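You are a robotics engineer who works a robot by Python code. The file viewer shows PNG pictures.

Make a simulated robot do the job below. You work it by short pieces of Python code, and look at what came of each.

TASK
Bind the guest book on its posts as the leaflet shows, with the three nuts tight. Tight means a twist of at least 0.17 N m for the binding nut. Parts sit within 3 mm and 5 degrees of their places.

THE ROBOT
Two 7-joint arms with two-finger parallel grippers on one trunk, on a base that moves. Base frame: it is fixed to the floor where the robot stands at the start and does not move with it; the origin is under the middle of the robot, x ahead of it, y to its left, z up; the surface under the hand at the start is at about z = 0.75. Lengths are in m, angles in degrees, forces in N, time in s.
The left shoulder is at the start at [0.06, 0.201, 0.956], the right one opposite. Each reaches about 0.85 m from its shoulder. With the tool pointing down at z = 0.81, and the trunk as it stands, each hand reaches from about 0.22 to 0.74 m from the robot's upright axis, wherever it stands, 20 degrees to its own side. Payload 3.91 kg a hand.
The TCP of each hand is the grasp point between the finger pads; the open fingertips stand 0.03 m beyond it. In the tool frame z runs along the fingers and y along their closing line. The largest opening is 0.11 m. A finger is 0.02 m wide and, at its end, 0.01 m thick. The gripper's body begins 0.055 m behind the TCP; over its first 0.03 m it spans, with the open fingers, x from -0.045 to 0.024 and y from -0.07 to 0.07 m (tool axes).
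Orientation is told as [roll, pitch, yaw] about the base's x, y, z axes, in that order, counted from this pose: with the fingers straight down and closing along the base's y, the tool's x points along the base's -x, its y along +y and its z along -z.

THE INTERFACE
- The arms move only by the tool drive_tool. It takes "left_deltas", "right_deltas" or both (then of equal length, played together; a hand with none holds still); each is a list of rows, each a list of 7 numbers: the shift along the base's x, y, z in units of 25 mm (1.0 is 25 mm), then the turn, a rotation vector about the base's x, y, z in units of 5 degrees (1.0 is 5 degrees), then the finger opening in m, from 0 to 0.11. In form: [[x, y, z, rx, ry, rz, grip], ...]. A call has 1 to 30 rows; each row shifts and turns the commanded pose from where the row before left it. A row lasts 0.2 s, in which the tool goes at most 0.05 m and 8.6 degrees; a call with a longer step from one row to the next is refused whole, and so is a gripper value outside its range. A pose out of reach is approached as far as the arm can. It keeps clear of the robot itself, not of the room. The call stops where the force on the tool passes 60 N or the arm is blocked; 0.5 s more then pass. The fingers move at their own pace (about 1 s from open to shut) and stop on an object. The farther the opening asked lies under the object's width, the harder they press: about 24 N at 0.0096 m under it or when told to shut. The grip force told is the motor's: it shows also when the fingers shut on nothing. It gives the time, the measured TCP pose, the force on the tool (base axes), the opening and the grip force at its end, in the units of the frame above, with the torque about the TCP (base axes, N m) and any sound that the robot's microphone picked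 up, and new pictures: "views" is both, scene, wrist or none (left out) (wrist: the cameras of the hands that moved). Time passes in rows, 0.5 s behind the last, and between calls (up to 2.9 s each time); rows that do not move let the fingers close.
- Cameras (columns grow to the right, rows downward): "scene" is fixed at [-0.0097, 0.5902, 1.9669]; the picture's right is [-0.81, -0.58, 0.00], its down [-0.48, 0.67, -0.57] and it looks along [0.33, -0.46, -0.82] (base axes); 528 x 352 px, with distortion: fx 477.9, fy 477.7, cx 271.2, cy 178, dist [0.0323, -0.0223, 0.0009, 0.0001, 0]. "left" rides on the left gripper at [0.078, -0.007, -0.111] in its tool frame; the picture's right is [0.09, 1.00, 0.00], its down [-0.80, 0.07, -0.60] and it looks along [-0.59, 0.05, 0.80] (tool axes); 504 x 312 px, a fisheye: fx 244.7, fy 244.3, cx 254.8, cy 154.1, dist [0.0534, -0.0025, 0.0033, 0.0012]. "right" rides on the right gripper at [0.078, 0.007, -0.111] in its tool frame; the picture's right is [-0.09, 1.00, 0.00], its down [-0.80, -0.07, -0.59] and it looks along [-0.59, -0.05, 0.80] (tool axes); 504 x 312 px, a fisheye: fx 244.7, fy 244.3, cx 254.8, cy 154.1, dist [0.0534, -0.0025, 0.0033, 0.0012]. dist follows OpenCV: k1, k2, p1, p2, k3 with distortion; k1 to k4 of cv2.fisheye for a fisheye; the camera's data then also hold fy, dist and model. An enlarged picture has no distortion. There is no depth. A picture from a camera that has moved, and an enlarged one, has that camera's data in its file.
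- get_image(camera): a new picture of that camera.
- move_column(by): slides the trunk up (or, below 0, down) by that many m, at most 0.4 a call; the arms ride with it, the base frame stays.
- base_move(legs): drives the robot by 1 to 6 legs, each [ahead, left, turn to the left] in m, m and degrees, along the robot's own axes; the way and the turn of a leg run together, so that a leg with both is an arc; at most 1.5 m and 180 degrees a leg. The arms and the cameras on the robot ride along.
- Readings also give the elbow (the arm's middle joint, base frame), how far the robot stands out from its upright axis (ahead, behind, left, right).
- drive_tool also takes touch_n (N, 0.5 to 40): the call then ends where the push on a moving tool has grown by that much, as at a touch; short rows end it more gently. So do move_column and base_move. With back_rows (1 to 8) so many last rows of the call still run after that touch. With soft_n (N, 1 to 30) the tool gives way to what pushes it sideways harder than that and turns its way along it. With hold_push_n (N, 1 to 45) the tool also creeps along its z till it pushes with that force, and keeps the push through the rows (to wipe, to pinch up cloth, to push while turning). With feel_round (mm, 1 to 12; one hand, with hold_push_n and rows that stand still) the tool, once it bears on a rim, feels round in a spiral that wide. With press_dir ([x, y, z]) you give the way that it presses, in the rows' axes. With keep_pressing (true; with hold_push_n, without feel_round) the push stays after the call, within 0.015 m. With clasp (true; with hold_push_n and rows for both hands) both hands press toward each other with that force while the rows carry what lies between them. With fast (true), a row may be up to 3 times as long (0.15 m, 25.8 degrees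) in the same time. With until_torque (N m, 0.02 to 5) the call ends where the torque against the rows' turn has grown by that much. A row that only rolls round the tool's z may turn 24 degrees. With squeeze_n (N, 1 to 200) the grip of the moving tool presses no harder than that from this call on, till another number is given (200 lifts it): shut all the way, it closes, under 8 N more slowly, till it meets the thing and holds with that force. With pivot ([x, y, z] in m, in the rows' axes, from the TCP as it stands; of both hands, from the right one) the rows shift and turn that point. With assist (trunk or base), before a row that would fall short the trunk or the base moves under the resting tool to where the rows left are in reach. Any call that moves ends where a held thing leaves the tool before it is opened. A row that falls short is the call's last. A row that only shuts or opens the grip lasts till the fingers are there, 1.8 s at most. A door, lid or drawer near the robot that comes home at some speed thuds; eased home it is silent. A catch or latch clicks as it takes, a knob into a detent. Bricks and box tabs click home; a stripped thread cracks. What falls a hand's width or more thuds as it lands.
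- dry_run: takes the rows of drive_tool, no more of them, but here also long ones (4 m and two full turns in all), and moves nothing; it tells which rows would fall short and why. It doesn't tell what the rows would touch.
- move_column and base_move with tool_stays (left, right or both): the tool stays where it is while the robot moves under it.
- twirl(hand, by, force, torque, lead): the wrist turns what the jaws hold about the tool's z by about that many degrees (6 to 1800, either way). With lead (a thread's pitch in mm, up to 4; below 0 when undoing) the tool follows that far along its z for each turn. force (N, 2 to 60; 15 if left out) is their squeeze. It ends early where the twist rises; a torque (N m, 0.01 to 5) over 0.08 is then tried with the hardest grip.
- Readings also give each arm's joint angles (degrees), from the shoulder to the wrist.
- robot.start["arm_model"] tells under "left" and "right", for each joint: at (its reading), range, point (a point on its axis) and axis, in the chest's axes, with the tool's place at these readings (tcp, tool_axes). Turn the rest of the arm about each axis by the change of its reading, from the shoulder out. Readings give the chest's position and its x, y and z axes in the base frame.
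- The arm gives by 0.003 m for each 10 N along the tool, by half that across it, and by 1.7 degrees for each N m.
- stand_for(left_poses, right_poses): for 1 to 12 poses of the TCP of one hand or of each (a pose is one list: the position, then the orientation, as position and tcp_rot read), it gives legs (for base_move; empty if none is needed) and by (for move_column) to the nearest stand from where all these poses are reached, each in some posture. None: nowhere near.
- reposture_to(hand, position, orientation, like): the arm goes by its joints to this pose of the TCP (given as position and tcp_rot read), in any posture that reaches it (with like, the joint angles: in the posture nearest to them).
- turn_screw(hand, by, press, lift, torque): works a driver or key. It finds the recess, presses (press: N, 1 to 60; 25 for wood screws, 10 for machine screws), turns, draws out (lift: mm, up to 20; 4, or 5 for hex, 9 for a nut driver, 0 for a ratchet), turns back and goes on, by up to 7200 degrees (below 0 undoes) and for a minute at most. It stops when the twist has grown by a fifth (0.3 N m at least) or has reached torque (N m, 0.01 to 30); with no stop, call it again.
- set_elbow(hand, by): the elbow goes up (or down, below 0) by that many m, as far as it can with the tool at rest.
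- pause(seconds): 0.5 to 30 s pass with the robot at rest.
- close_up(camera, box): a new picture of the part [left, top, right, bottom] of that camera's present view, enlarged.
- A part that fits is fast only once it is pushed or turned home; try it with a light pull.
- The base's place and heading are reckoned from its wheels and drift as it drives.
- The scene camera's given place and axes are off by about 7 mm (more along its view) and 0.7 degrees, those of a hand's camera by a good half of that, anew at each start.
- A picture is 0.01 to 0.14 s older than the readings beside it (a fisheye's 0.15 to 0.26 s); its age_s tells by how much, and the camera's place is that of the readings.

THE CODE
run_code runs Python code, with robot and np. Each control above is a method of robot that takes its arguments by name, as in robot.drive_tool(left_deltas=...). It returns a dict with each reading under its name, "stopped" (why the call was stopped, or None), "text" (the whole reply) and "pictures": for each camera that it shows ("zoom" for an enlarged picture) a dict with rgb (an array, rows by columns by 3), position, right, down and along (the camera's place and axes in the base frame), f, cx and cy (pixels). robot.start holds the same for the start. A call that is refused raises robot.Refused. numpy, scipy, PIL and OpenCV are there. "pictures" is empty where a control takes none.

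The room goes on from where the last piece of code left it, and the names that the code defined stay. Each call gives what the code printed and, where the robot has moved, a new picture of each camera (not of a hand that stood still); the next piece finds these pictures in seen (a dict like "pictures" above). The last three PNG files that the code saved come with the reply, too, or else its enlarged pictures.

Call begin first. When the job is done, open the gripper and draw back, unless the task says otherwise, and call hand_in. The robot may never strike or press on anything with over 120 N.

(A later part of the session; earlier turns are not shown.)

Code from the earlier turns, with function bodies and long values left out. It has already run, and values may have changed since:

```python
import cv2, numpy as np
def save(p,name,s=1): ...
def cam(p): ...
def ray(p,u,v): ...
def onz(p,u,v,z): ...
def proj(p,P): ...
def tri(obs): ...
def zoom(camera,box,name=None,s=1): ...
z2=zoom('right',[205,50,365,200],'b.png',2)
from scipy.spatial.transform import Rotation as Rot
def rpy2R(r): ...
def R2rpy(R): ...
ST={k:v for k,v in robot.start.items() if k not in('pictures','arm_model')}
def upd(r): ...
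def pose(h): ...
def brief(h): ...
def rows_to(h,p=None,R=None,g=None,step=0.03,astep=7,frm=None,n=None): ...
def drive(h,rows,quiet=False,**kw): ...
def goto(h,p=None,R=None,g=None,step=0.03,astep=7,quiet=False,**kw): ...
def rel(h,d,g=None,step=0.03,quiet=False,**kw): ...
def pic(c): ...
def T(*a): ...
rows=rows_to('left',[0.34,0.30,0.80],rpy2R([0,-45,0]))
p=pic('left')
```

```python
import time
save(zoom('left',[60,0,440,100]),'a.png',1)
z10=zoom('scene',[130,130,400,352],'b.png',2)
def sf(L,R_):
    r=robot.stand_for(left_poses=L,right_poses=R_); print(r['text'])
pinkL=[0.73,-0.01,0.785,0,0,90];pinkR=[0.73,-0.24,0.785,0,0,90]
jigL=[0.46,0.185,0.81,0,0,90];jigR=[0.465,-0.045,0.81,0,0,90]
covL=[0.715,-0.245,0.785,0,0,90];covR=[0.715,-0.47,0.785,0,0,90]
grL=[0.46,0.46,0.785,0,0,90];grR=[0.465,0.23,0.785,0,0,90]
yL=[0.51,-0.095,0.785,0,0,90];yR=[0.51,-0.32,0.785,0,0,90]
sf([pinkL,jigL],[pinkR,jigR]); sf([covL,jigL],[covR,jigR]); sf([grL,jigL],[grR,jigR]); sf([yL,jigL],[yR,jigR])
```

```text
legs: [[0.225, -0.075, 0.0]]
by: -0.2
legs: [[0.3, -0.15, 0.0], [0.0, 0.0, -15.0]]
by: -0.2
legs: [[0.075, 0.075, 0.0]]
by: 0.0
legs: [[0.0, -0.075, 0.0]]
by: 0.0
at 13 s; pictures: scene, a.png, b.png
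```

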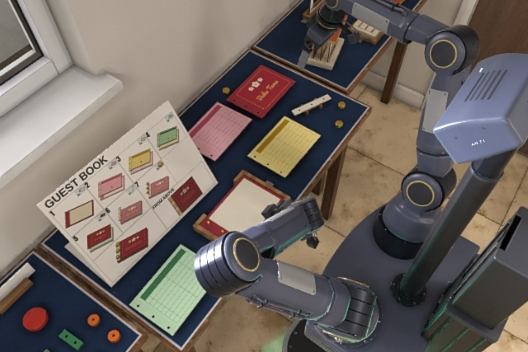

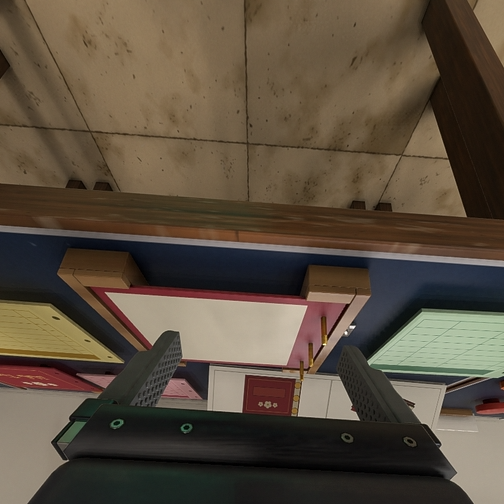

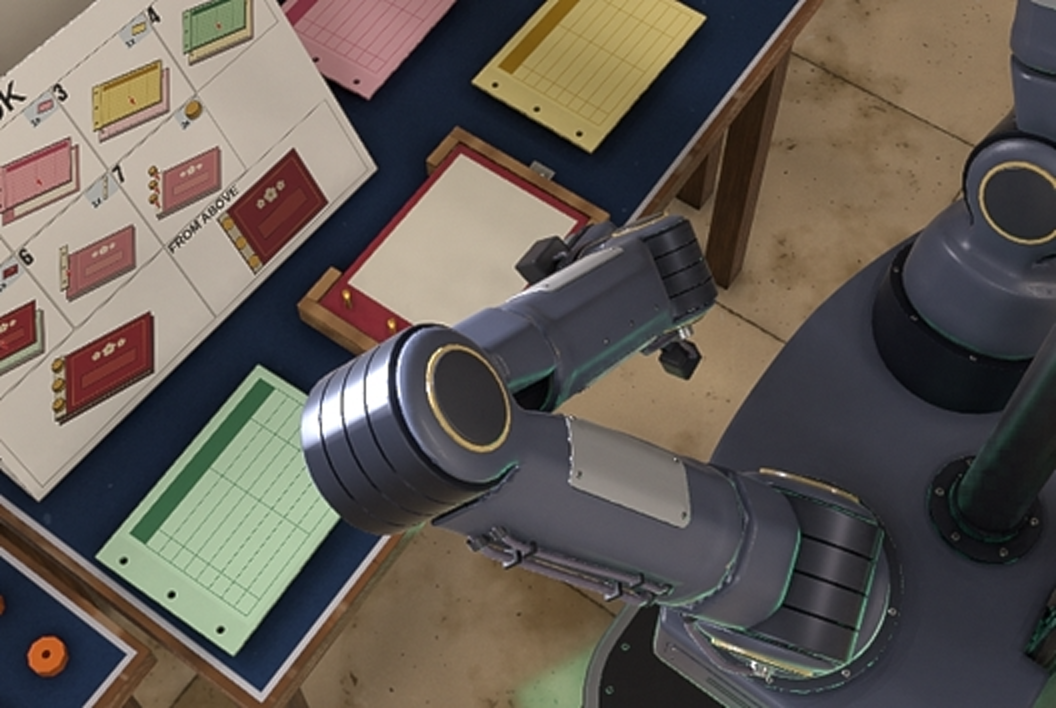

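```python
goto('left',[0.38,0.15,1.0],rpy2R([0,-10,0]))
try:
    r=upd(robot.reposture_to(hand='left',position=[0.40,0.17,1.03],orientation=[0,0,0],like=[-25,10,-10,88,-18,86,15])); print(brief('left'),ST['left_elbow'])
except Exception as e: print(e)
goto('right',[0.45,-0.20,1.03],rpy2R([0,-10,25]))
S2={c:pic(c) for c in('scene','left','right')}
```

```text
left t=14.7 p=[0.3797, 0.1505, 0.9989] r=[-0.2, -10.1, -0.1] F=[0.0, 0.1, -0.4] T=[0.0, -0.03, 0.01] gap=0.1099 gf=0.2 q=[45.6, 19.6, 85.0, 109.1, 137.8, -78.6, -129.7] stop=None
left t=19.2 p=[0.4006, 0.1692, 1.0302] r=[0.3, -0.1, -0.1] F=[-0.1, -0.2, -0.2] T=[0.0, -0.02, 0.0] gap=0.1099 gf=0.1 q=[-29.9, 10.3, -11.0, 94.8, -17.4, 82.1, 22.4] stop=None [0.109, 0.2868, 1.2805]
right t=21.4 p=[0.4494, -0.1997, 1.0273] r=[-0.1, -10.0, 25.0] F=[0.3, -1.0, -0.9] T=[-0.01, -0.02, -0.02] gap=0.11 gf=0.0 q=[-9.6, 10.4, 3.8, 92.7, -19.1, 72.3, -8.1] stop=None
at 21 s; pictures: scene, right, left
```

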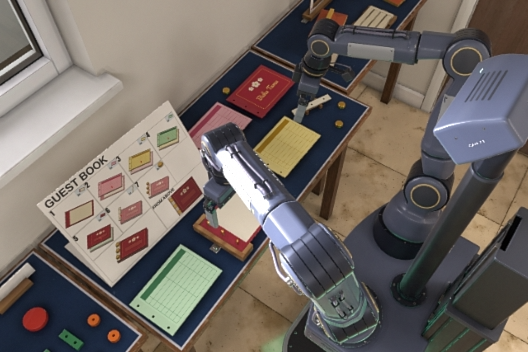

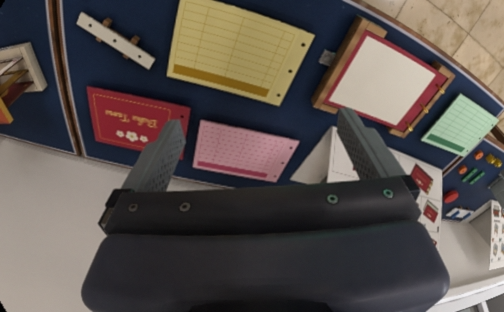

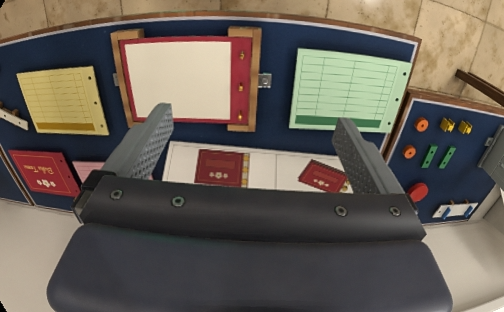

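```python
print('leaflet BR',tri([(S2['right'],332,126),(S2['left'],169,142)]), onz(S2['scene'],217,182,0.75),onz(S2['scene'],111,286,0.75))
for z in (0.95,1.0,1.05): print(z,onz(S2['scene'],169,101,z),onz(S2['scene'],37,204,z))
za=zoom('right',[180,100,320,200],'a.png',2)
zb=zoom('left',[105,15,275,140],'b.png',2)
zc=zoom('right',[270,100,400,200],'c.png',2)
```

```text
leaflet BR (array([0.5916, 0.0205, 0.7552]), [0.64, 0.64]) [0.6113 0.0143 0.75  ] [0.6262 0.439  0.75  ]
0.95 [ 0.8045 -0.0304  0.95  ] [0.829  0.4205 0.95  ]
1.0 [0.7645 0.0001 1.    ] [0.7878 0.4289 1.    ]
1.05 [0.7244 0.0306 1.05  ] [0.7465 0.4372 1.05  ]
at 21 s; pictures: a.png, b.png, c.png
```

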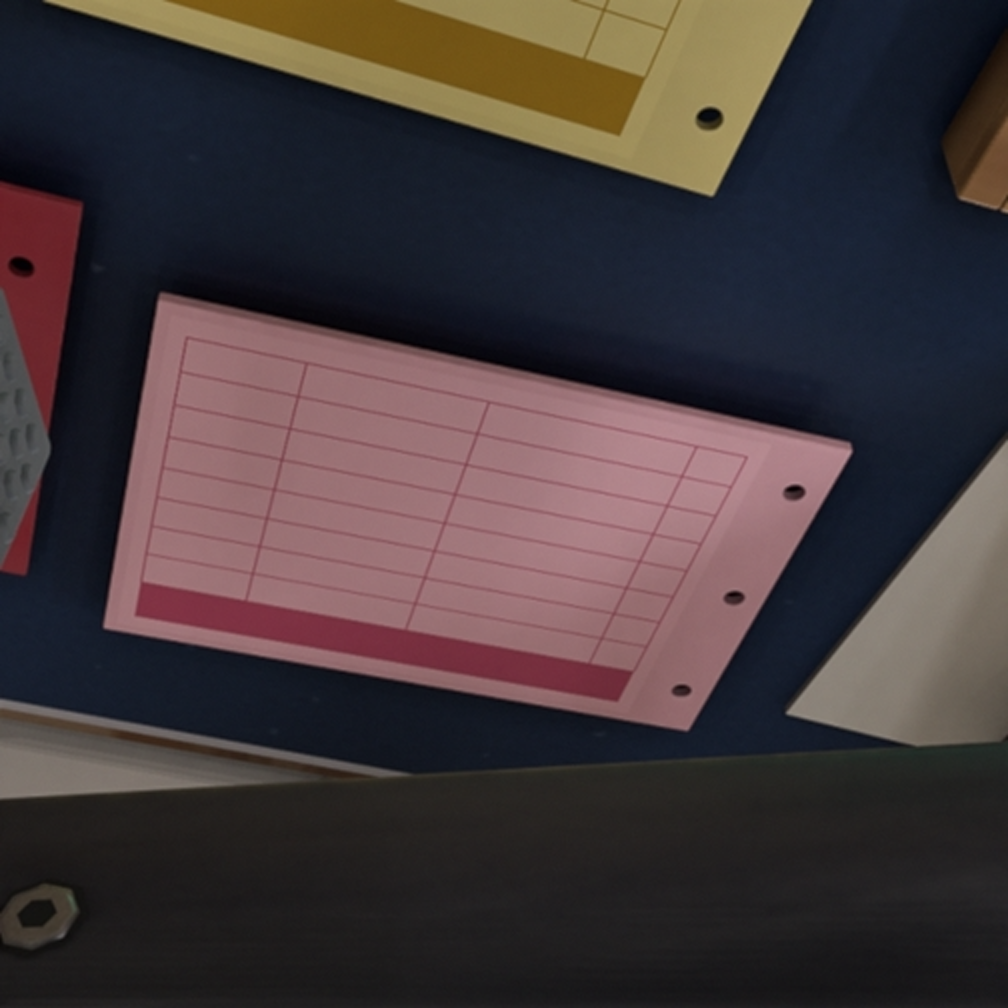

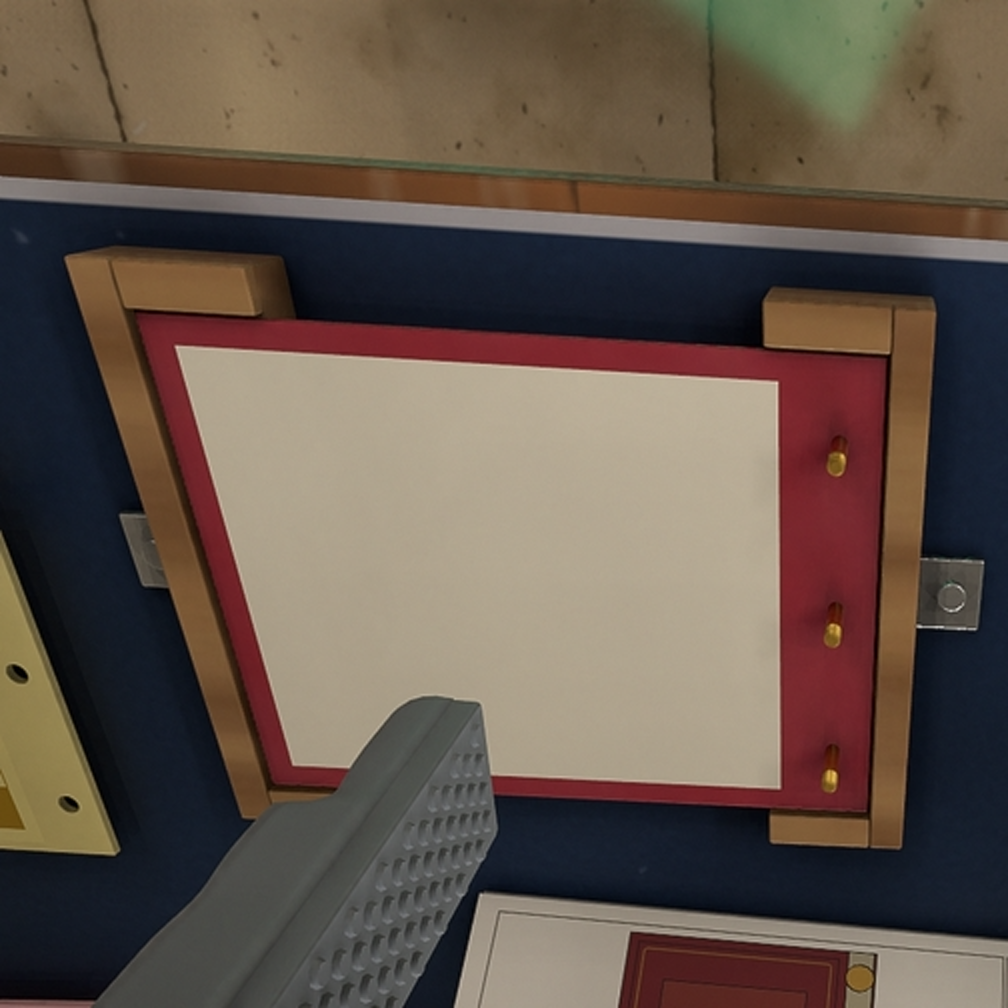

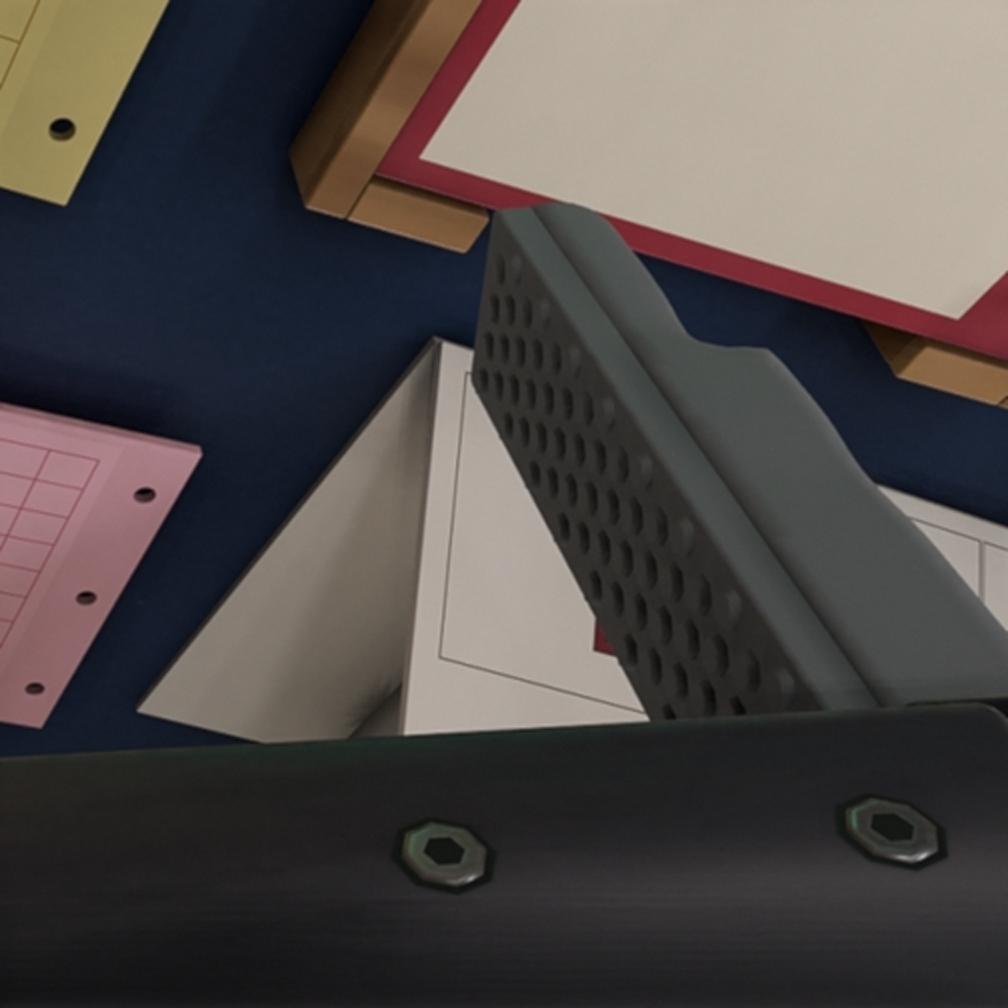

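```python
def o2(p,uv,z): return onz(p,uv[0]/2-0.25,uv[1]/2-0.25,z)
FE={}
def addrect(n,pts,pol):
    pts=np.array(pts);c=pts.mean(0)
    for i in range(4):
        a=pts[(i+1)%4]-pts[i];b=pts[i-1]-pts[i]
        FE[n+str(i)]=dict(P=pts[i].copy(),a=a/np.linalg.norm(a),b=b/np.linalg.norm(b),pol=pol)
addrect('Y',[o2(z2,u,0.761) for u in [(175,588),(636,550),(636,590),(180,628)]],-1)
addrect('P',[o2(za,u,0.761) for u in [(142,583),(633,671),(619,701),(135,616)]],-1)
addrect('C',[o2(zb,u,0.769) for u in [(175,345),(778,381),(781,789),(292,766)]],1)
for k,v in FE.items(): print(k,v['P'])
def ortho(p,C,ex,ey,half,res):
    n=int(round(half/res)); g=np.arange(-n,n+1)*res
    A,B=np.meshgrid(g,g); P=C+A[...,None]*ex+B[...,None]*ey
    uv=proj(p,P.reshape(-1,3)).reshape(A.shape+(2,)).astype(np.float32)
    return cv2.remap(p['rgb'],uv[...,0],uv[...,1],cv2.INTER_LINEAR,borderValue=0),g
def subpk(m):
    j,i=np.unravel_index(np.argmax(m),m.shape)
    if i in(0,m.shape[1]-1) or j in(0,m.shape[0]-1): return i,j,-1
    di=0.5*(m[j,i-1]-m[j,i+1])/(m[j,i-1]-2*m[j,i]+m[j,i+1]);dj=0.5*(m[j-1,i]-m[j+1,i])/(m[j-1,i]-2*m[j,i]+m[j+1,i])
    return i+di,j+dj,float(m[j,i])
def findcorner(p,f,P=None,search=0.007,th=0.004,res=0.0001):
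    P=f['P'] if P is None else P
    im,g=ortho(p,P,f['a'],f['b'],search+th,res); im=im[...,1].astype(np.float32)
    n=int(round(th/res)); t=np.clip(np.arange(-n,n+1)+0.5,0,1); Tm=(np.outer(t,t)*f['pol']).astype(np.float32)
    Tm=cv2.GaussianBlur(Tm,(0,0),2,borderType=cv2.BORDER_REPLICATE)
    m=cv2.matchTemplate(im,Tm,cv2.TM_CCOEFF_NORMED); i,j,s=subpk(m)
    Q=P+(g[0]+(i+n)*res)*f['a']+(g[0]+(j+n)*res)*f['b']
    return proj(p,Q)[0],s,Q
def zoomat(c,full,P,half=42):
    u,v=proj(full,P)[0]
    if not(5<u<499 and 5<v<190): return None
    l=min(max(u-half,0),504-2*half);t=min(max(v-half,0),312-2*half)
    return zoom(c,[l,t,l+2*half,t+2*half])
OBS=[]
def collect(h):
    full=pic(h); out=[]
    for k,f in FE.items():
        if np.dot(f['P']-full['position'],full['along'])<0.05: continue
        z=zoomat(h,full,f['P'])
        if z is None: continue
        uv,s,Q=findcorner(z,f)
        if s>0.9:
            OBS.append(dict(h=h,k=k,uv=uv,cam={a:b for a,b in z.items() if a!='rgb'},full={a:b for a,b in full.items() if a!='rgb'},pose=pose(h),s=s,q=ST[h+'_joint angles']))
            out.append(f"{k}:{s:.2f}:{np.round((Q-f['P'])[:2]*1000,1)}")
    print(' '.join(out))
t0=time.time()
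upd(robot.pause(seconds=0.5)); collect('right'); collect('left'); print(time.time()-t0)
```

```text
Y0 [ 0.5574 -0.2977  0.761 ]
Y1 [ 0.556 -0.134  0.761]
Y2 [ 0.5727 -0.1331  0.761 ]
Y3 [ 0.5746 -0.2983  0.761 ]
P0 [ 0.7772 -0.2129  0.761 ]
P1 [ 0.7678 -0.0481  0.761 ]
P2 [ 0.7847 -0.0465  0.761 ]
P3 [ 0.7939 -0.2122  0.761 ]
C0 [ 0.3987 -0.0344  0.769 ]
C1 [0.3932 0.1357 0.769 ]
C2 [0.5256 0.1402 0.769 ]
C3 [ 0.5311 -0.0304  0.769 ]
Y0:0.95:[-0.3  1.5] Y1:0.96:[-0.2  3.2] Y2:1.00:[0.5 2.7] Y3:1.00:[0.  2.2] P0:0.96:[-0.1 -0.1] P1:0.96:[0.6 0.7] P2:0.99:[1.  0.2] P3:0.99:[0.5 0. ] C0:1.00:[4.5 5. ] C1:0.99:[5.2 4.9] C2:0.99:[4.6 4.2] C3:1.00:[3.5 4.6]
Y1:0.95:[-3.1 -4.7] Y2:1.00:[-2.2 -5.2] Y3:1.00:[-1.7 -6.6] C0:1.00:[ 0.  -0.1] C1:1.00:[-0.  0.] C2:1.00:[ 0.1 -0.1] C3:1.00:[-0.2  0.1]
17.192137479782104
at 22 s; pictures: scene, 066_zoom.png, 067_zoom.png, 068_zoom.png
```

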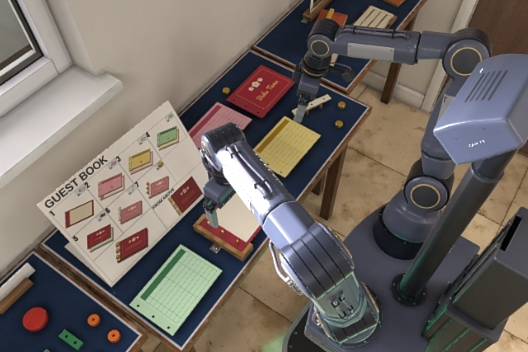

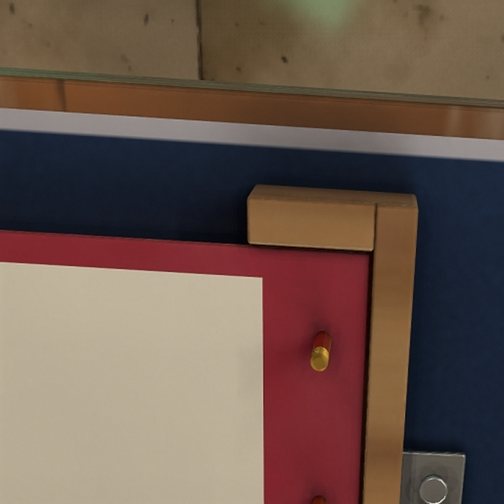

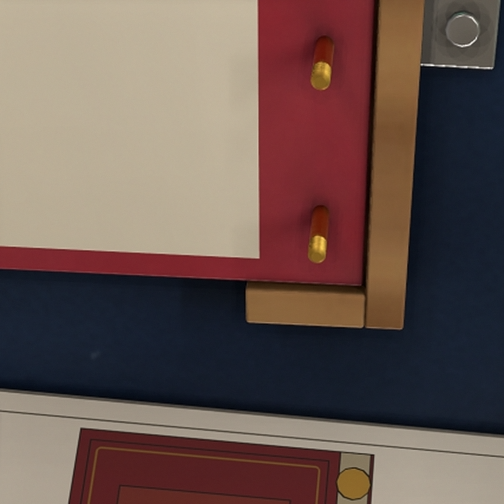

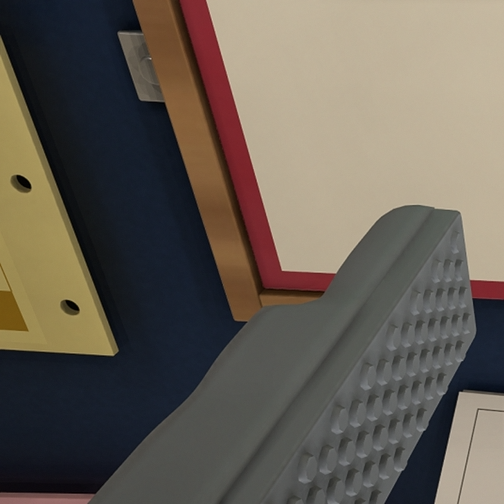

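```python
goto('right',[0.42,-0.42,1.02],rpy2R([0,0,0]),quiet=True)
for P,r in [([0.45,0.05,0.92],[0,0,0]),([0.44,0.10,0.87],[0,0,0]),([0.46,0.10,0.90],[0,0,-45]),([0.46,0.09,0.90],[0,0,-90]),([0.46,-0.03,0.92],[0,0,-60]),([0.46,-0.03,0.93],[15,-10,0]),([0.45,0.03,0.92],[0,10,45]),([0.45,0.02,0.90],[0,0,90])]:
    rows=rows_to('left',P,rpy2R(r))
    d=robot.dry_run(left_deltas=rows)['text']
    if 'every row' not in d: print(P,r,d); continue
    drive('left',rows); upd(robot.pause(seconds=0.5)); collect('left')
save(pic('left'),'a.png')
```

```text
left t=26.9 p=[0.4517, 0.0497, 0.9204] r=[-0.3, 0.4, 0.0] F=[0.4, 0.2, 0.8] T=[0.0, -0.03, 0.0] gap=0.1099 gf=0.1 q=[-34.7, 32.8, -10.9, 92.1, -13.1, 65.0, 31.7] stop=None
Y1:0.93:[-1.  -6.4] C0:1.00:[ 0.2 -1. ] C1:1.00:[0.1 1.1] C2:1.00:[1.5 0.9] C3:1.00:[ 1.5 -0.7]
left t=28.6 p=[0.4402, 0.0998, 0.871] r=[0.0, -0.1, 0.0] F=[0.1, 0.2, 0.7] T=[-0.01, -0.02, 0.0] gap=0.1099 gf=0.2 q=[-29.6, 31.4, -12.9, 101.9, -15.3, 54.7, 27.8] stop=None
Y1:0.94:[-2.4 -6.9] C0:1.00:[-0.9 -1. ] C1:1.00:[-0.8  0.3] C2:1.00:[-0.1  0. ]
left t=30.9 p=[0.4572, 0.1006, 0.8995] r=[0.0, -0.2, -44.8] F=[-0.4, 0.3, 0.8] T=[0.01, 0.0, 0.01] gap=0.1099 gf=0.0 q=[-22.0, 30.4, -2.4, 96.4, -20.4, 61.5, -13.9] stop=None
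C0:1.00:[ 0.1 -2.9] C2:1.00:[ 1.4 -1.8] C3:1.00:[ 1.1 -3. ]
left t=33.2 p=[0.4591, 0.0901, 0.8986] r=[0.2, -0.1, -90.4] F=[-0.4, 0.1, -0.2] T=[0.01, -0.03, 0.0] gap=0.1099 gf=0.0 q=[-15.7, 31.7, 7.7, 95.2, -25.4, 63.4, -54.4] stop=None
C0:1.00:[ 0.1 -3. ] C1:1.00:[ 0.  -2.1] C2:1.00:[ 0.5 -2.3] C3:1.00:[ 0.5 -2.7]
left t=35.1 p=[0.4623, -0.0299, 0.9206] r=[0.2, 0.1, -59.7] F=[0.0, 1.0, 0.2] T=[-0.06, 0.03, 0.0] gap=0.1099 gf=0.0 q=[-32.2, 41.8, 3.6, 81.5, -20.1, 69.8, -15.4] stop=None
Y1:0.94:[-2.9 -6.4] Y2:1.00:[-1.8 -6.9] C0:1.00:[-0.6 -1. ] C3:1.00:[ 0.2 -1.1]
left t=38.1 p=[0.4593, -0.0299, 0.9291] r=[15.1, -10.0, -0.1] F=[0.0, 0.4, 0.1] T=[0.0, 0.02, 0.02] gap=0.1099 gf=0.0 q=[-51.9, 44.6, -16.0, 82.2, -23.5, 70.8, 49.5] stop=None
Y1:0.93:[-1.  -3.9] C2:1.00:[1.9 1.5] C3:1.00:[1.5 0.3]
left t=40.7 p=[0.4502, 0.0306, 0.9203] r=[0.1, 10.2, 45.5] F=[0.1, 0.2, 0.4] T=[0.03, -0.01, 0.0] gap=0.1099 gf=0.0 q=[-37.5, 36.2, -18.4, 87.8, 1.6, 68.8, 67.4] stop=None
Y1:0.93:[-2.9 -5.2] Y2:1.00:[-1.8 -5.6] P1:0.95:[ 0.6 -6. ] C0:1.00:[-0.6 -0.5] C2:0.94:[0.2 0.3] C3:1.00:[ 0.1 -0.4]
left t=42.9 p=[0.4502, 0.0204, 0.9009] r=[-0.3, 0.1, 90.1] F=[-0.4, 0.9, -0.6] T=[-0.01, 0.03, -0.03] gap=0.1099 gf=0.1 q=[-51.6, 40.1, -32.2, 92.0, 2.2, 60.8, 113.3] stop=None
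P1:0.96:[-1.  -5.1] C0:1.00:[-1.1 -0. ] C1:1.00:[-0.9  0.6] C2:1.00:[-0.6  0.3] C3:1.00:[-0.8 -0. ]
at 43 s; pictures: scene, right, left, a.png
```

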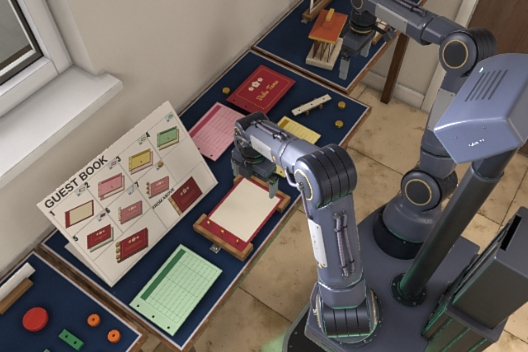

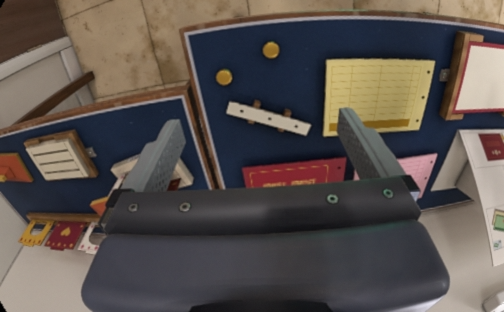

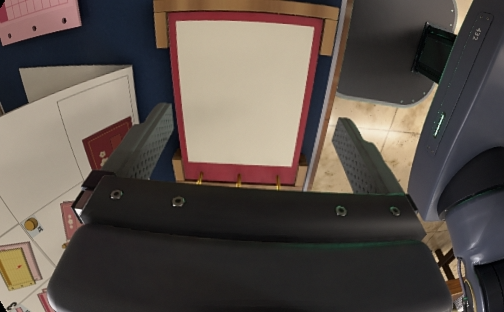

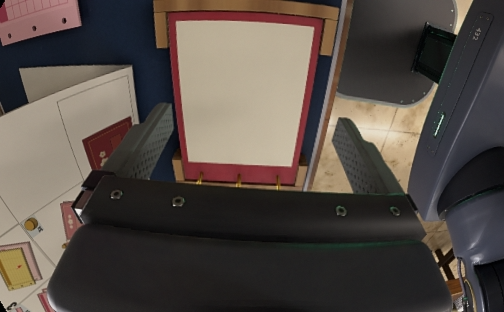

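```python
goto('left',[0.42,0.10,0.98],rpy2R([0,0,45]),quiet=True)
goto('left',[0.38,0.34,1.0],rpy2R([0,0,0]),quiet=True)
for P,r in [([0.52,-0.21,0.92],[0,0,0]),([0.46,-0.08,0.92],[0,0,0]),([0.45,0.04,0.88],[0,0,0]),([0.46,0.02,0.90],[0,0,45]),([0.46,0.02,0.90],[0,0,90]),([0.50,-0.15,0.92],[0,0,90]),([0.54,-0.22,0.90],[-12,-12,40]),([0.55,-0.20,0.90],[0,0,-45]),([0.55,-0.18,0.90],[0,0,-90]),([0.54,-0.25,0.86],[0,5,0])]:
    rows=rows_to('right',P,rpy2R(r))
    d=robot.dry_run(right_deltas=rows)['text']
    if 'every row' not in d: print(P,r,d); continue
    drive('right',rows); upd(robot.pause(seconds=0.5)); collect('right')
save(pic('right'),'a.png')
```

```text
right t=50.7 p=[0.5194, -0.2115, 0.9208] r=[-0.4, -0.1, -0.1] F=[0.5, -0.9, 0.0] T=[-0.02, -0.02, -0.02] gap=0.11 gf=0.0 q=[-9.1, 31.4, -4.2, 82.3, -19.5, 69.4, 13.0] stop=None
Y0:0.95:[-0.3 -0.2] Y1:0.95:[-0.4  0.8] Y2:1.00:[0.3 0.3] Y3:1.00:[-0.   0.4] C2:1.00:[4.7 0.2] C3:1.00:[3.6 1.5]
right t=52.5 p=[0.46, -0.0794, 0.9193] r=[-0.2, 0.3, -0.2] F=[0.0, -0.2, -0.1] T=[0.01, 0.04, -0.03] gap=0.11 gf=0.1 q=[-24.4, 31.3, -1.4, 92.2, -19.5, 66.2, 32.8] stop=None
Y0:0.96:[-0.7 -0.4] Y1:0.95:[-1.2  0.4] Y2:1.00:[-0.4 -0. ] Y3:1.00:[-0.6  0.1] C0:1.00:[4.  2.6] C1:1.00:[4.5 0.6] C2:1.00:[3.  0.3] C3:1.00:[2.1 2.4]
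right t=54.6 p=[0.449, 0.0405, 0.8806] r=[0.2, 0.0, -0.1] F=[0.0, -0.2, 0.1] T=[0.04, -0.02, -0.01] gap=0.11 gf=0.1 q=[-34.8, 44.1, 0.3, 86.4, -18.6, 62.4, 45.7] stop=None
Y0:0.97:[-1.3  1.6] Y3:0.99:[-1.4  2.1] C0:1.00:[4.3 3.3] C1:1.00:[ 4.7 -0.2] C3:1.00:[1.3 3.1]
right t=56.8 p=[0.4631, 0.0204, 0.9] r=[-0.1, 0.0, 45.2] F=[0.4, -0.2, 0.5] T=[0.01, -0.03, 0.03] gap=0.11 gf=0.1 q=[-26.3, 42.5, 10.3, 84.6, -25.5, 67.5, 2.2] stop=None
Y1:0.94:[-5.9  3.8] Y2:1.00:[-5.4  3.4] C1:1.00:[1.2 2.7] C2:1.00:[-1.4  1.9] C3:1.00:[-2.3  5.4]
right t=59.2 p=[0.4582, 0.0214, 0.8995] r=[0.0, 0.0, 90.6] F=[0.6, -0.5, 0.3] T=[-0.01, 0.0, 0.03] gap=0.11 gf=0.2 q=[-20.2, 43.2, 19.8, 85.3, -31.7, 69.4, -38.6] stop=None
C0:1.00:[-4.8  5.7] C1:1.00:[-4.2  4.1] C2:1.00:[-5.8  2.7] C3:1.00:[-6.7  5.3]
right t=61.4 p=[0.5012, -0.1488, 0.9202] r=[0.1, -0.1, 90.0] F=[0.2, 0.5, -0.6] T=[0.03, 0.02, -0.02] gap=0.11 gf=0.0 q=[-0.4, 32.8, 19.4, 86.4, -31.1, 71.6, -60.0] stop=None
C0:1.00:[-3.6  4.5] C3:1.00:[-5.6  3.8]
right t=63.9 p=[0.5405, -0.2224, 0.8992] r=[-12.1, -12.2, 39.8] F=[0.1, -0.9, -0.1] T=[-0.03, 0.01, 0.02] gap=0.11 gf=0.1 q=[-0.8, 27.2, 5.1, 94.6, -34.4, 47.1, -15.1] stop=None
Y0:0.94:[-0.8  3.1] Y1:0.95:[-1.2  4.6] Y2:1.00:[-0.4  4.2] Y3:1.00:[-0.7  3.7] P0:0.96:[-1.4  1.6] P3:1.00:[-0.7  2. ] C0:1.00:[4.2 4.6] C3:1.00:[2.5 4.6]
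right t=67.4 p=[0.5498, -0.1979, 0.9002] r=[-0.2, 0.1, -45.4] F=[-0.2, 0.6, 0.2] T=[0.03, 0.0, -0.01] gap=0.11 gf=0.2 q=[-12.2, 38.0, -9.6, 76.2, -15.2, 68.6, 55.8] stop=None
Y1:0.94:[ 1.  -6.2] Y2:1.00:[ 1.8 -6.6] Y3:1.00:[ 1.9 -6.4]
right t=69.7 p=[0.5504, -0.1809, 0.899] r=[-0.3, 0.2, -90.0] F=[0.3, -0.2, 0.3] T=[-0.04, 0.01, 0.0] gap=0.11 gf=0.1 q=[-19.8, 39.8, -19.4, 76.3, -8.1, 67.5, 97.7] stop=None

right t=73.2 p=[0.5394, -0.2506, 0.8587] r=[0.3, 5.1, 0.1] F=[-1.1, 0.0, -0.3] T=[0.0, 0.03, -0.03] gap=0.11 gf=0.0 q=[1.2, 39.9, 0.1, 76.8, -21.2, 69.5, 8.3] stop=None
Y0:0.94:[-0.2 -0.7] Y1:0.94:[-0.4 -1.1] Y2:1.00:[ 0.3 -1.5] Y3:1.00:[-0.1 -0.1] C3:1.00:[ 3.9 -2.5]
at 74 s; pictures: scene, right, left, a.png
```

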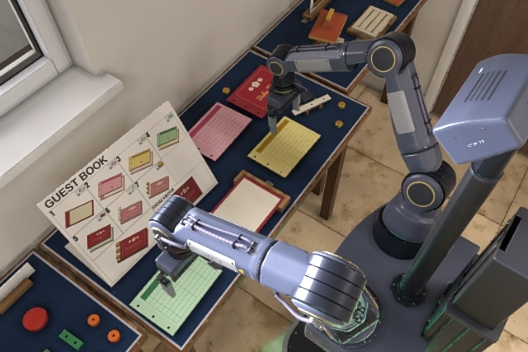

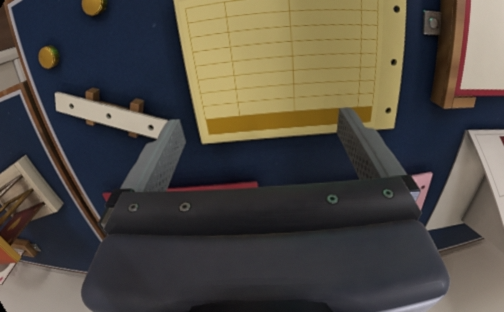

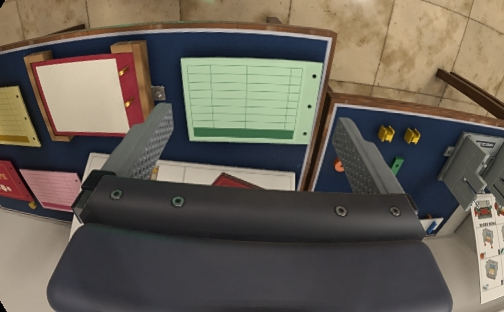

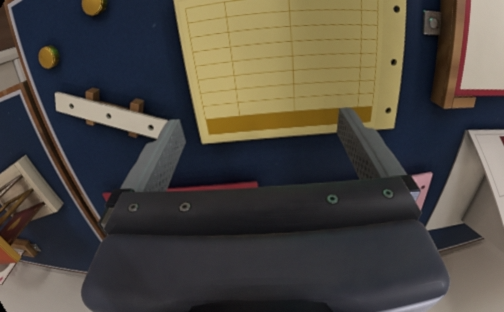

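```python
from scipy.optimize import least_squares
def frame(p):
    M=np.array([p['right'],p['down'],p['along']]).T; U,_,V=np.linalg.svd(M); return U@V
def corr(p,full,c):
    F=frame(full); dR=Rot.from_rotvec(F@c[3:]).as_matrix(); q=dict(p)
    q['position']=np.array(p['position'])+F@c[:3]
    for k in('right','down','along'): q[k]=dR@np.array(p[k])
    return q
names=sorted({o['k'] for o in OBS})
vid={};
for o in OBS: o['v']=vid.setdefault((o['h'],tuple(o['full']['position'])),len(vid))
def solve(obs,sp=0.0003,sr=0.05):
    def res(x,raw=False):
        C={'left':x[:6],'right':x[6:12]}; P=x[12:12+3*len(names)].reshape(-1,3); V=x[12+3*len(names):].reshape(-1,6); out=[]
        for o in obs:
            q=corr(o['cam'],o['full'],C[o['h']]+V[o['v']]); X=P[names.index(o['k'])]
            Q=np.array([q['right'],q['down'],q['along']])@(X-q['position'])
            uv=Q[:2]/Q[2]*q['f']+[q['cx'],q['cy']]
            out+=list((uv-o['uv'])/q['f']*Q[2]/0.00012)
        if raw: return np.array(out).reshape(-1,2)*0.12
        out+=list((V[:,:3]/sp).ravel())+list((V[:,3:]/np.radians(sr)).ravel())+list(x[[0,1,2,6,7,8]]/0.005)
        return np.array(out)
    x0=np.r_[np.zeros(12),np.array([FE[k]['P'] for k in names]).ravel(),np.zeros(6*len(vid))]
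    s=least_squares(res,x0,loss='soft_l1',x_scale=0.001)
    return s,res(s.x,True)
s,rr=solve(OBS)
x=s.x;cov=np.linalg.inv(s.jac.T@s.jac);sd=np.sqrt(np.diag(cov))
for i,h in enumerate(('left','right')): print(h,x[6*i:6*i+3]*1000,np.degrees(x[6*i+3:6*i+6]),sd[6*i:6*i+3]*1000,np.degrees(sd[6*i+3:6*i+6]))
P=x[12:12+3*len(names)].reshape(-1,3)
for k,p_ in zip(names,P): print(k,p_)
print('rms',np.sqrt((rr**2).mean()),np.abs(rr).max())
V=x[12+3*len(names):].reshape(-1,6); print(np.c_[V[:,:3]*1000,np.degrees(V[:,3:])].round(2))
```

```text
left [-0.2785 -0.5313 -0.4776] [-0.0179 -0.0765 -0.0146] [0.368  0.7297 1.0016] [0.0458 0.0643 0.0662]
right [-3.1039 -0.7134 -8.3609] [ 0.1333 -0.1394 -0.2339] [0.3382 0.7971 0.9747] [0.0564 0.061  0.0648]
C0 [ 0.3977 -0.0352  0.7714]
C1 [0.3923 0.1346 0.7714]
C2 [0.5243 0.1387 0.7713]
C3 [ 0.5295 -0.0311  0.7713]
P0 [ 0.7715 -0.2186  0.7659]
P1 [ 0.7608 -0.0538  0.7663]
P2 [0.9608 0.0275 0.6108]
P3 [ 0.7876 -0.2177  0.7668]
Y0 [ 0.552  -0.3022  0.7662]
Y1 [ 0.5497 -0.1371  0.7664]
Y2 [ 0.5671 -0.1366  0.7664]
Y3 [ 0.5694 -0.3021  0.7663]
rms 0.03621433289097234 0.14845097962137677
[[ 0.58 -0.1   0.44 -0.    0.04 -0.07]
 [-0.    0.16 -0.48 -0.02 -0.08 -0.  ]
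 [-0.11 -0.88  0.97  0.03 -0.03  0.04]
 [-0.28  0.6   0.23 -0.04 -0.03  0.  ]
 [ 0.03 -0.41  0.1   0.04  0.02 -0.03]
 [-0.51  0.11 -0.5  -0.01 -0.05  0.02]
 [-0.04  0.16  0.53 -0.01  0.01 -0.05]
 [ 0.11 -0.24 -0.41  0.07  0.01 -0.03]
 [ 0.29 -0.22  0.22 -0.    0.11  0.05]
 [ 0.72  0.38 -0.46 -0.03  0.06  0.  ]
 [-0.16  0.22  0.57 -0.06 -0.03 -0.05]
 [-0.16  0.42  1.29 -0.03  0.02  0.06]
 [ 1.09  0.28 -0.19 -0.04 -0.05  0.07]
 [ 0.2   0.49 -0.09 -0.08  0.02  0.03]
 [-0.36 -0.59  0.82  0.03 -0.03 -0.03]
 [-0.16 -0.29 -0.07  0.05 -0.02 -0.  ]
 [-0.46 -0.11 -0.52  0.05 -0.01 -0.01]
 [ 0.15 -0.54 -0.37  0.07  0.01  0.01]
 [ 0.04  0.05 -1.37  0.01  0.04 -0.  ]]
at 74 s; pictures: none, as the robot has not moved
```

```python
CAL={'left':x[:6].copy(),'right':x[6:12].copy()}
for k,p_ in zip(names,P):
    if k!='P2': FE[k]['P']=p_.copy()
LF={}
def cpic(h):
    p=pic(h); LF[h]=p; return corr(p,p,CAL[h])
def czoom(h,box,name=None,s=1):
    return corr(zoom(h,box,name,s),LF[h],CAL[h])
def czat(h,P,half=42,name=None,s=1):
    u,v=proj(corr(LF[h],LF[h],CAL[h]),P)[0]
    l=min(max(u-half,0),504-2*half);t=min(max(v-half,0),312-2*half)
    return czoom(h,[l,t,l+2*half,t+2*half],name,s)
goto('right',[0.40,-0.28,0.98],rpy2R([0,0,0]),quiet=True)
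goto('right',[0.33,-0.28,0.95],rpy2R([0,40,0]))
pr=cpic('right'); save(pr,'a.png',2)
sc=pic('scene'); print(onz(sc,327,219,0))
```

```text
right t=77.1 p=[0.3284, -0.2807, 0.9529] r=[0.1, 40.1, 0.2] F=[-0.1, 0.3, 0.1] T=[0.0, -0.01, -0.02] gap=0.11 gf=0.1 q=[1.3, 21.2, -2.2, 96.1, -17.4, 102.9, 5.8] stop=None
[ 0.4373 -0.4809 -0.    ]
at 77 s; pictures: scene, right, a.png
```

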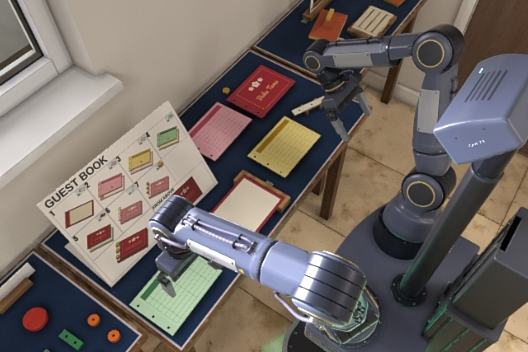

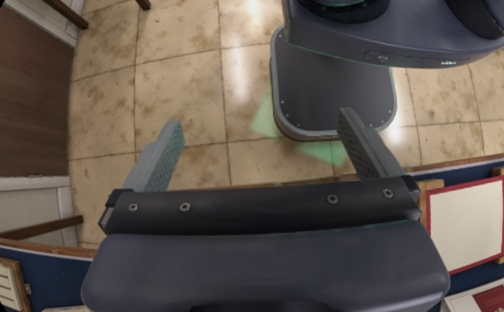

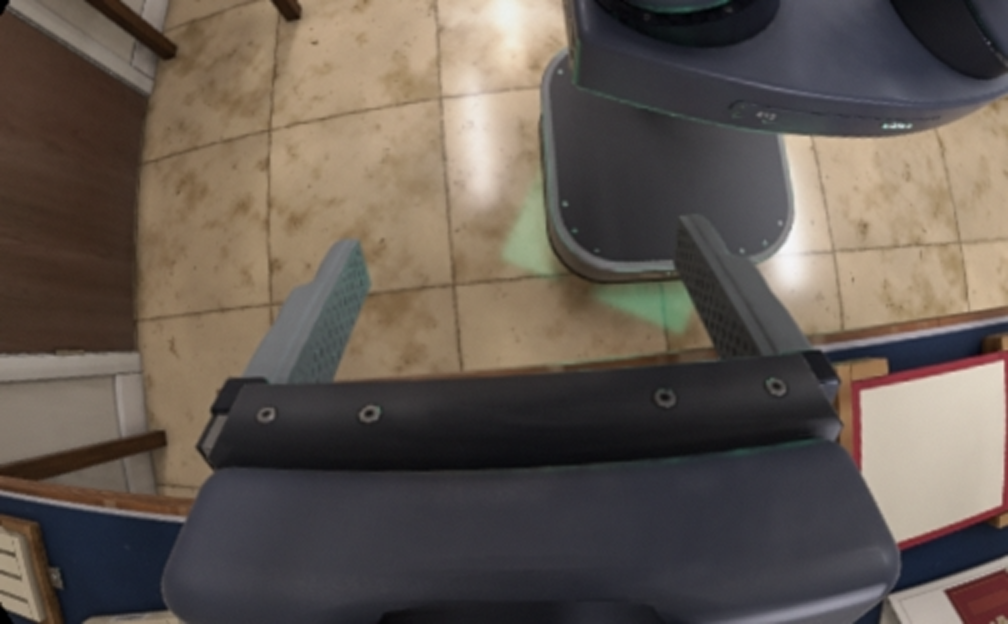

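```python
for z in (0.15,0.2,0.25): print(z,[o2(pr,u,z)[:2] for u in [(545,150),(640,275),(793,190),(560,240)]])
for z in (0.68,0.72,0.76): print(z,[o2(pr,u,z)[:2] for u in [(575,88),(700,120),(850,136),(960,120)]])
print('table edge',[o2(pr,u,0.75)[:2] for u in [(400,376),(620,360),(900,322)]])
AM=robot.start['arm_model']
def fk(h,q,chest=None):
    m=AM[h]; R=np.eye(3); t=np.zeros(3); pts=[]
    for i in range(7):
        a=R@np.array(m['axis'][i]); a/=np.linalg.norm(a); p=R@np.array(m['point'][i])+t; pts.append(p)
        Ri=Rot.from_rotvec(a*np.radians(q[i]-m['at'][i])).as_matrix()
        R=Ri@R; t=Ri@(t-p)+p
    c=np.array(ST['chest position']) if chest is None else np.array(chest)
    return R@np.array(m['tcp'])+t+c, R@np.array(m['tool_axes']).T, np.array(pts)+c
def ik(h,p,R,q0,chest=None):
    rg=np.array(AM[h]['range'])
    def res(q):
        a,b,_=fk(h,q,chest); return np.r_[(a-p)*1000,Rot.from_matrix(b@R.T).as_rotvec(degrees=True)*3,(q-q0)*0.01]
    s=least_squares(res,np.clip(q0,rg[:,0]+1,rg[:,1]-1),bounds=(rg[:,0],rg[:,1])); return s.x,np.linalg.norm(s.fun[:6]),fk(h,s.x,chest)[2]
print(fk('right',ST['right_joint angles'])[0],ST['right_position'])
qL=np.array([-20,35,-10,80,-15,65,20.]);qR=np.array([-5,35,10,80,-25,65,-60.])
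for ch in ([0.11,-0.11,0.956],[0.11,-0.25,0.956]):
  print(ch)
  for n,h,P_,r in [('pinkL','left',[0.73,-0.075,0.79],[-6,0,0]),('pinkR','right',[0.73,-0.245,0.79],[0,0,90]),('jigL','left',[0.46,0.115,0.81],[-6,0,0]),('jigR','right',[0.465,-0.055,0.81],[0,0,90]),('covL','left',[0.71,-0.31,0.79],[-6,0,0]),('covR','right',[0.71,-0.475,0.79],[0,0,90]),('nut3','right',[0.82,-0.30,0.785],[0,0,0])]:
    q,e,pts=ik(h,np.array(P_),rpy2R(r),qL if h=='left' else qR,ch); print(n,q.round(0),round(e,1),pts[3])
```

```text
0.15 [array([-0.0424, -0.2373]), array([ 0.227 , -0.0694]), array([0.0612, 0.2928]), array([ 0.148 , -0.2219])]
0.2 [array([-0.0223, -0.2393]), array([ 0.2328, -0.0803]), array([0.0758, 0.2627]), array([ 0.158 , -0.2247])]
0.25 [array([-0.0022, -0.2414]), array([ 0.2387, -0.0913]), array([0.0905, 0.2326]), array([ 0.1681, -0.2276])]
0.68 [array([ 0.1093, -0.2263]), array([ 0.146 , -0.1111]), array([0.1584, 0.055 ]), array([0.127 , 0.2314])]
0.72 [array([ 0.1313, -0.2311]), array([ 0.1644, -0.127 ]), array([0.1757, 0.0231]), array([0.1473, 0.1826])]
0.76 [array([ 0.1532, -0.236 ]), array([ 0.1829, -0.1428]), array([ 0.1929, -0.0087]), array([0.1676, 0.1338])]
table edge [array([ 0.3597, -0.3786]), array([ 0.3572, -0.2197]), array([0.3473, 0.0238])]
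[ 0.3271 -0.2809  0.9549] [0.3284, -0.2807, 0.9529]
[0.11, -0.11, 0.956]
pinkL [-17.  66.  -5.  53. -10.  65.  19.] 0.0 [0.464  0.0539 1.1163]
pinkR [ -4.  61.   8.  59. -29.  67. -69.] 0.0 [ 0.4627 -0.3483  1.1187]
jigL [ -8.  19. -14. 125. -16.  36.   8.] 0.0 [0.2774 0.1878 1.2615]
jigR [-35.  46.   9. 105. -29.  47. -25.] 0.0 [ 0.3668 -0.2629  1.226 ]
covL [-34.  97.  -3.   2.  -8.  87.  35.] 8.2 [ 0.4452 -0.101   0.9809]
covR [ 18.  53.   8.  59. -28.  67. -93.] 0.0 [ 0.4241 -0.4607  1.1193]
nut3 [ -2.  87.   7.   2. -27.  92.   1.] 1.5 [ 0.5059 -0.3079  0.9789]
[0.11, -0.25, 0.956]
pinkL [ -4.  58.  -6.  60. -11.  63.   6.] 0.0 [ 0.4543 -0.0077  1.1324]
pinkR [-17.  72.   8.  46. -28.  72. -59.] 0.0 [ 0.475  -0.3985  1.0891]
jigL [ 12.  17. -18. 115. -11.  42. -22.] 0.0 [0.266  0.0829 1.2522]
jigR [-47.  62.  10.  80. -25.  58. -21.] 0.0 [ 0.3725 -0.3023  1.1813]
covL [-26.  72.  -5.  48.  -9.  66.  28.] 0.0 [ 0.4579 -0.1415  1.1041]
covR [  5.  54.   8.  67. -30.  63. -76.] 0.0 [ 0.4399 -0.5417  1.1364]
nut3 [-13.  91.   7.   2. -27.  89.  14.] 12.6 [ 0.4978 -0.3773  0.9786]
at 77 s; pictures: none, as the robot has not moved
```

```python
goto('right',[0.40,-0.20,0.97],rpy2R([0,0,0]),quiet=True)
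goto('left',[0.35,0.22,0.95],rpy2R([0,0,0]),quiet=True)
r=upd(robot.base_move(legs=[[0.105,-0.13,0]])); print(r['text'])
```

```text
clock: 82.1
left_position: [0.4533, 0.0875, 0.9476]
left_tcp_rot: [-0.1, 0.1, -0.3]
left_ft_force: [-0.4, 0.2, -0.2]
left_torque: [0.04, 0.01, -0.01]
left_finger_gap: 0.1099
left_grip_force: 0.1
left_joint angles: [-31.9, 2.9, -22.8, 115.2, -20.2, 67.0, 17.8]
left_elbow: [0.1819, 0.1781, 1.2782]
right_position: [0.5079, -0.3325, 0.9688]
right_tcp_rot: [0.2, 0.3, -0.3]
right_ft_force: [1.3, -0.3, -0.4]
right_torque: [0.01, -0.01, 0.01]
right_finger_gap: 0.11
right_grip_force: 0.1
right_joint angles: [-9.1, 11.1, 4.0, 102.9, -21.2, 72.1, 20.9]
right_elbow: [0.2281, -0.4383, 1.2709]
trunk travel left (down, up): [-0.4, 0.19]
robot x, y, heading: [0.105, -0.1264, -0.4]
stands out: [0.451, 0.287, 0.375, 0.375]
chest position: [0.1057, -0.1297, 0.9554]
chest axes: [[1.0, -0.004, -0.0014], [0.004, 1.0, 0.0001], [0.0014, -0.0001, 1.0]]
at 82 s; pictures: scene, right, left
```

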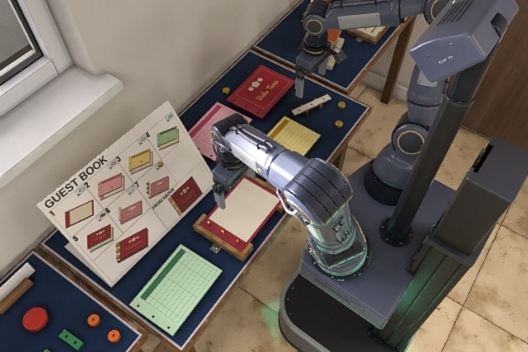

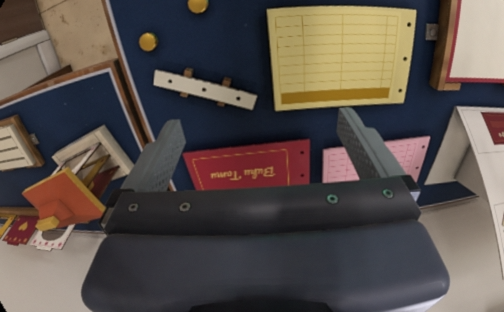

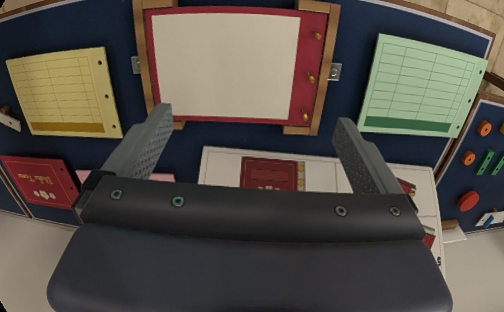

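```python
def measure(h,keys,search=0.009,getpic=True,guess=None):
    full=cpic(h) if getpic else corr(LF[h],LF[h],CAL[h]); out={}
    for k in keys:
        f=FE[k]; P=f['P'] if guess is None else guess(f['P'])
        if np.dot(P-full['position'],full['along'])<0.03: continue
        u,v=proj(full,P)[0]
        if not(5<u<499 and 5<v<190): continue
        z=czat(h,P); uv,s,Q=findcorner(z,f,P,search=search)
        if s>0.92: out[k]=(Q,z,uv,s)
    return out
CK=['C0','C1','C2','C3'];YK=['Y0','Y1','Y2','Y3'];PK=['P0','P1','P3']
for h in('left','right'):
    m=measure(h,CK+YK+PK); print(h,{k:np.round((v[0]-FE[k]['P'])[:2]*1000,1).tolist() for k,v in m.items()})
goto('left',[0.47,0.13,0.86],rpy2R([0,0,0]))
upd(robot.pause(seconds=0.5))
m1=measure('left',CK); print({k:np.round((v[0]-FE[k]['P'])[:2]*1000,1).tolist() for k,v in m1.items()})
v1=czat('left',[0.458,0.152,0.79],half=80,name='a.png',s=2)
goto('left',[0.46,0.14,0.86],rpy2R([0,-8,70]))
upd(robot.pause(seconds=0.5))
m2=measure('left',CK); print({k:np.round((v[0]-FE[k]['P'])[:2]*1000,1).tolist() for k,v in m2.items()})
v2=czat('left',[0.458,0.152,0.79],half=80,name='b.png',s=2)
```

```text
left {'C0': [1.9, -0.5], 'C1': [2.1, -0.2], 'C2': [2.2, -0.4], 'Y0': [1.5, -0.4], 'Y1': [1.8, -0.5], 'Y2': [1.9, -0.4], 'Y3': [1.4, -0.4]}
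right {'C3': [2.1, 0.4], 'Y0': [2.2, -0.4], 'Y1': [2.3, 0.2], 'Y2': [2.3, 0.2], 'Y3': [2.3, -0.4]}
left t=84.0 p=[0.4716, 0.1314, 0.8618] r=[-0.1, 0.1, -0.3] F=[-0.5, -0.3, -0.7] T=[0.0, -0.03, 0.0] gap=0.1099 gf=0.1 q=[-21.1, 13.4, -27.9, 119.1, -18.3, 48.4, 6.0] stop=None
{'C0': [-0.2, 0.1], 'C2': [-0.4, -0.5], 'C3': [-0.5, 0.0]}
left t=87.2 p=[0.4593, 0.1369, 0.8577] r=[0.3, -8.2, 70.2] F=[0.3, -0.9, 0.9] T=[0.01, -0.01, 0.0] gap=0.1099 gf=0.1 q=[-37.0, 13.4, -41.5, 124.4, -27.4, 44.3, 86.2] stop=None
{'C1': [1.0, 0.8], 'C2': [1.7, 1.0]}
at 88 s; pictures: scene, left, a.png, b.png
```

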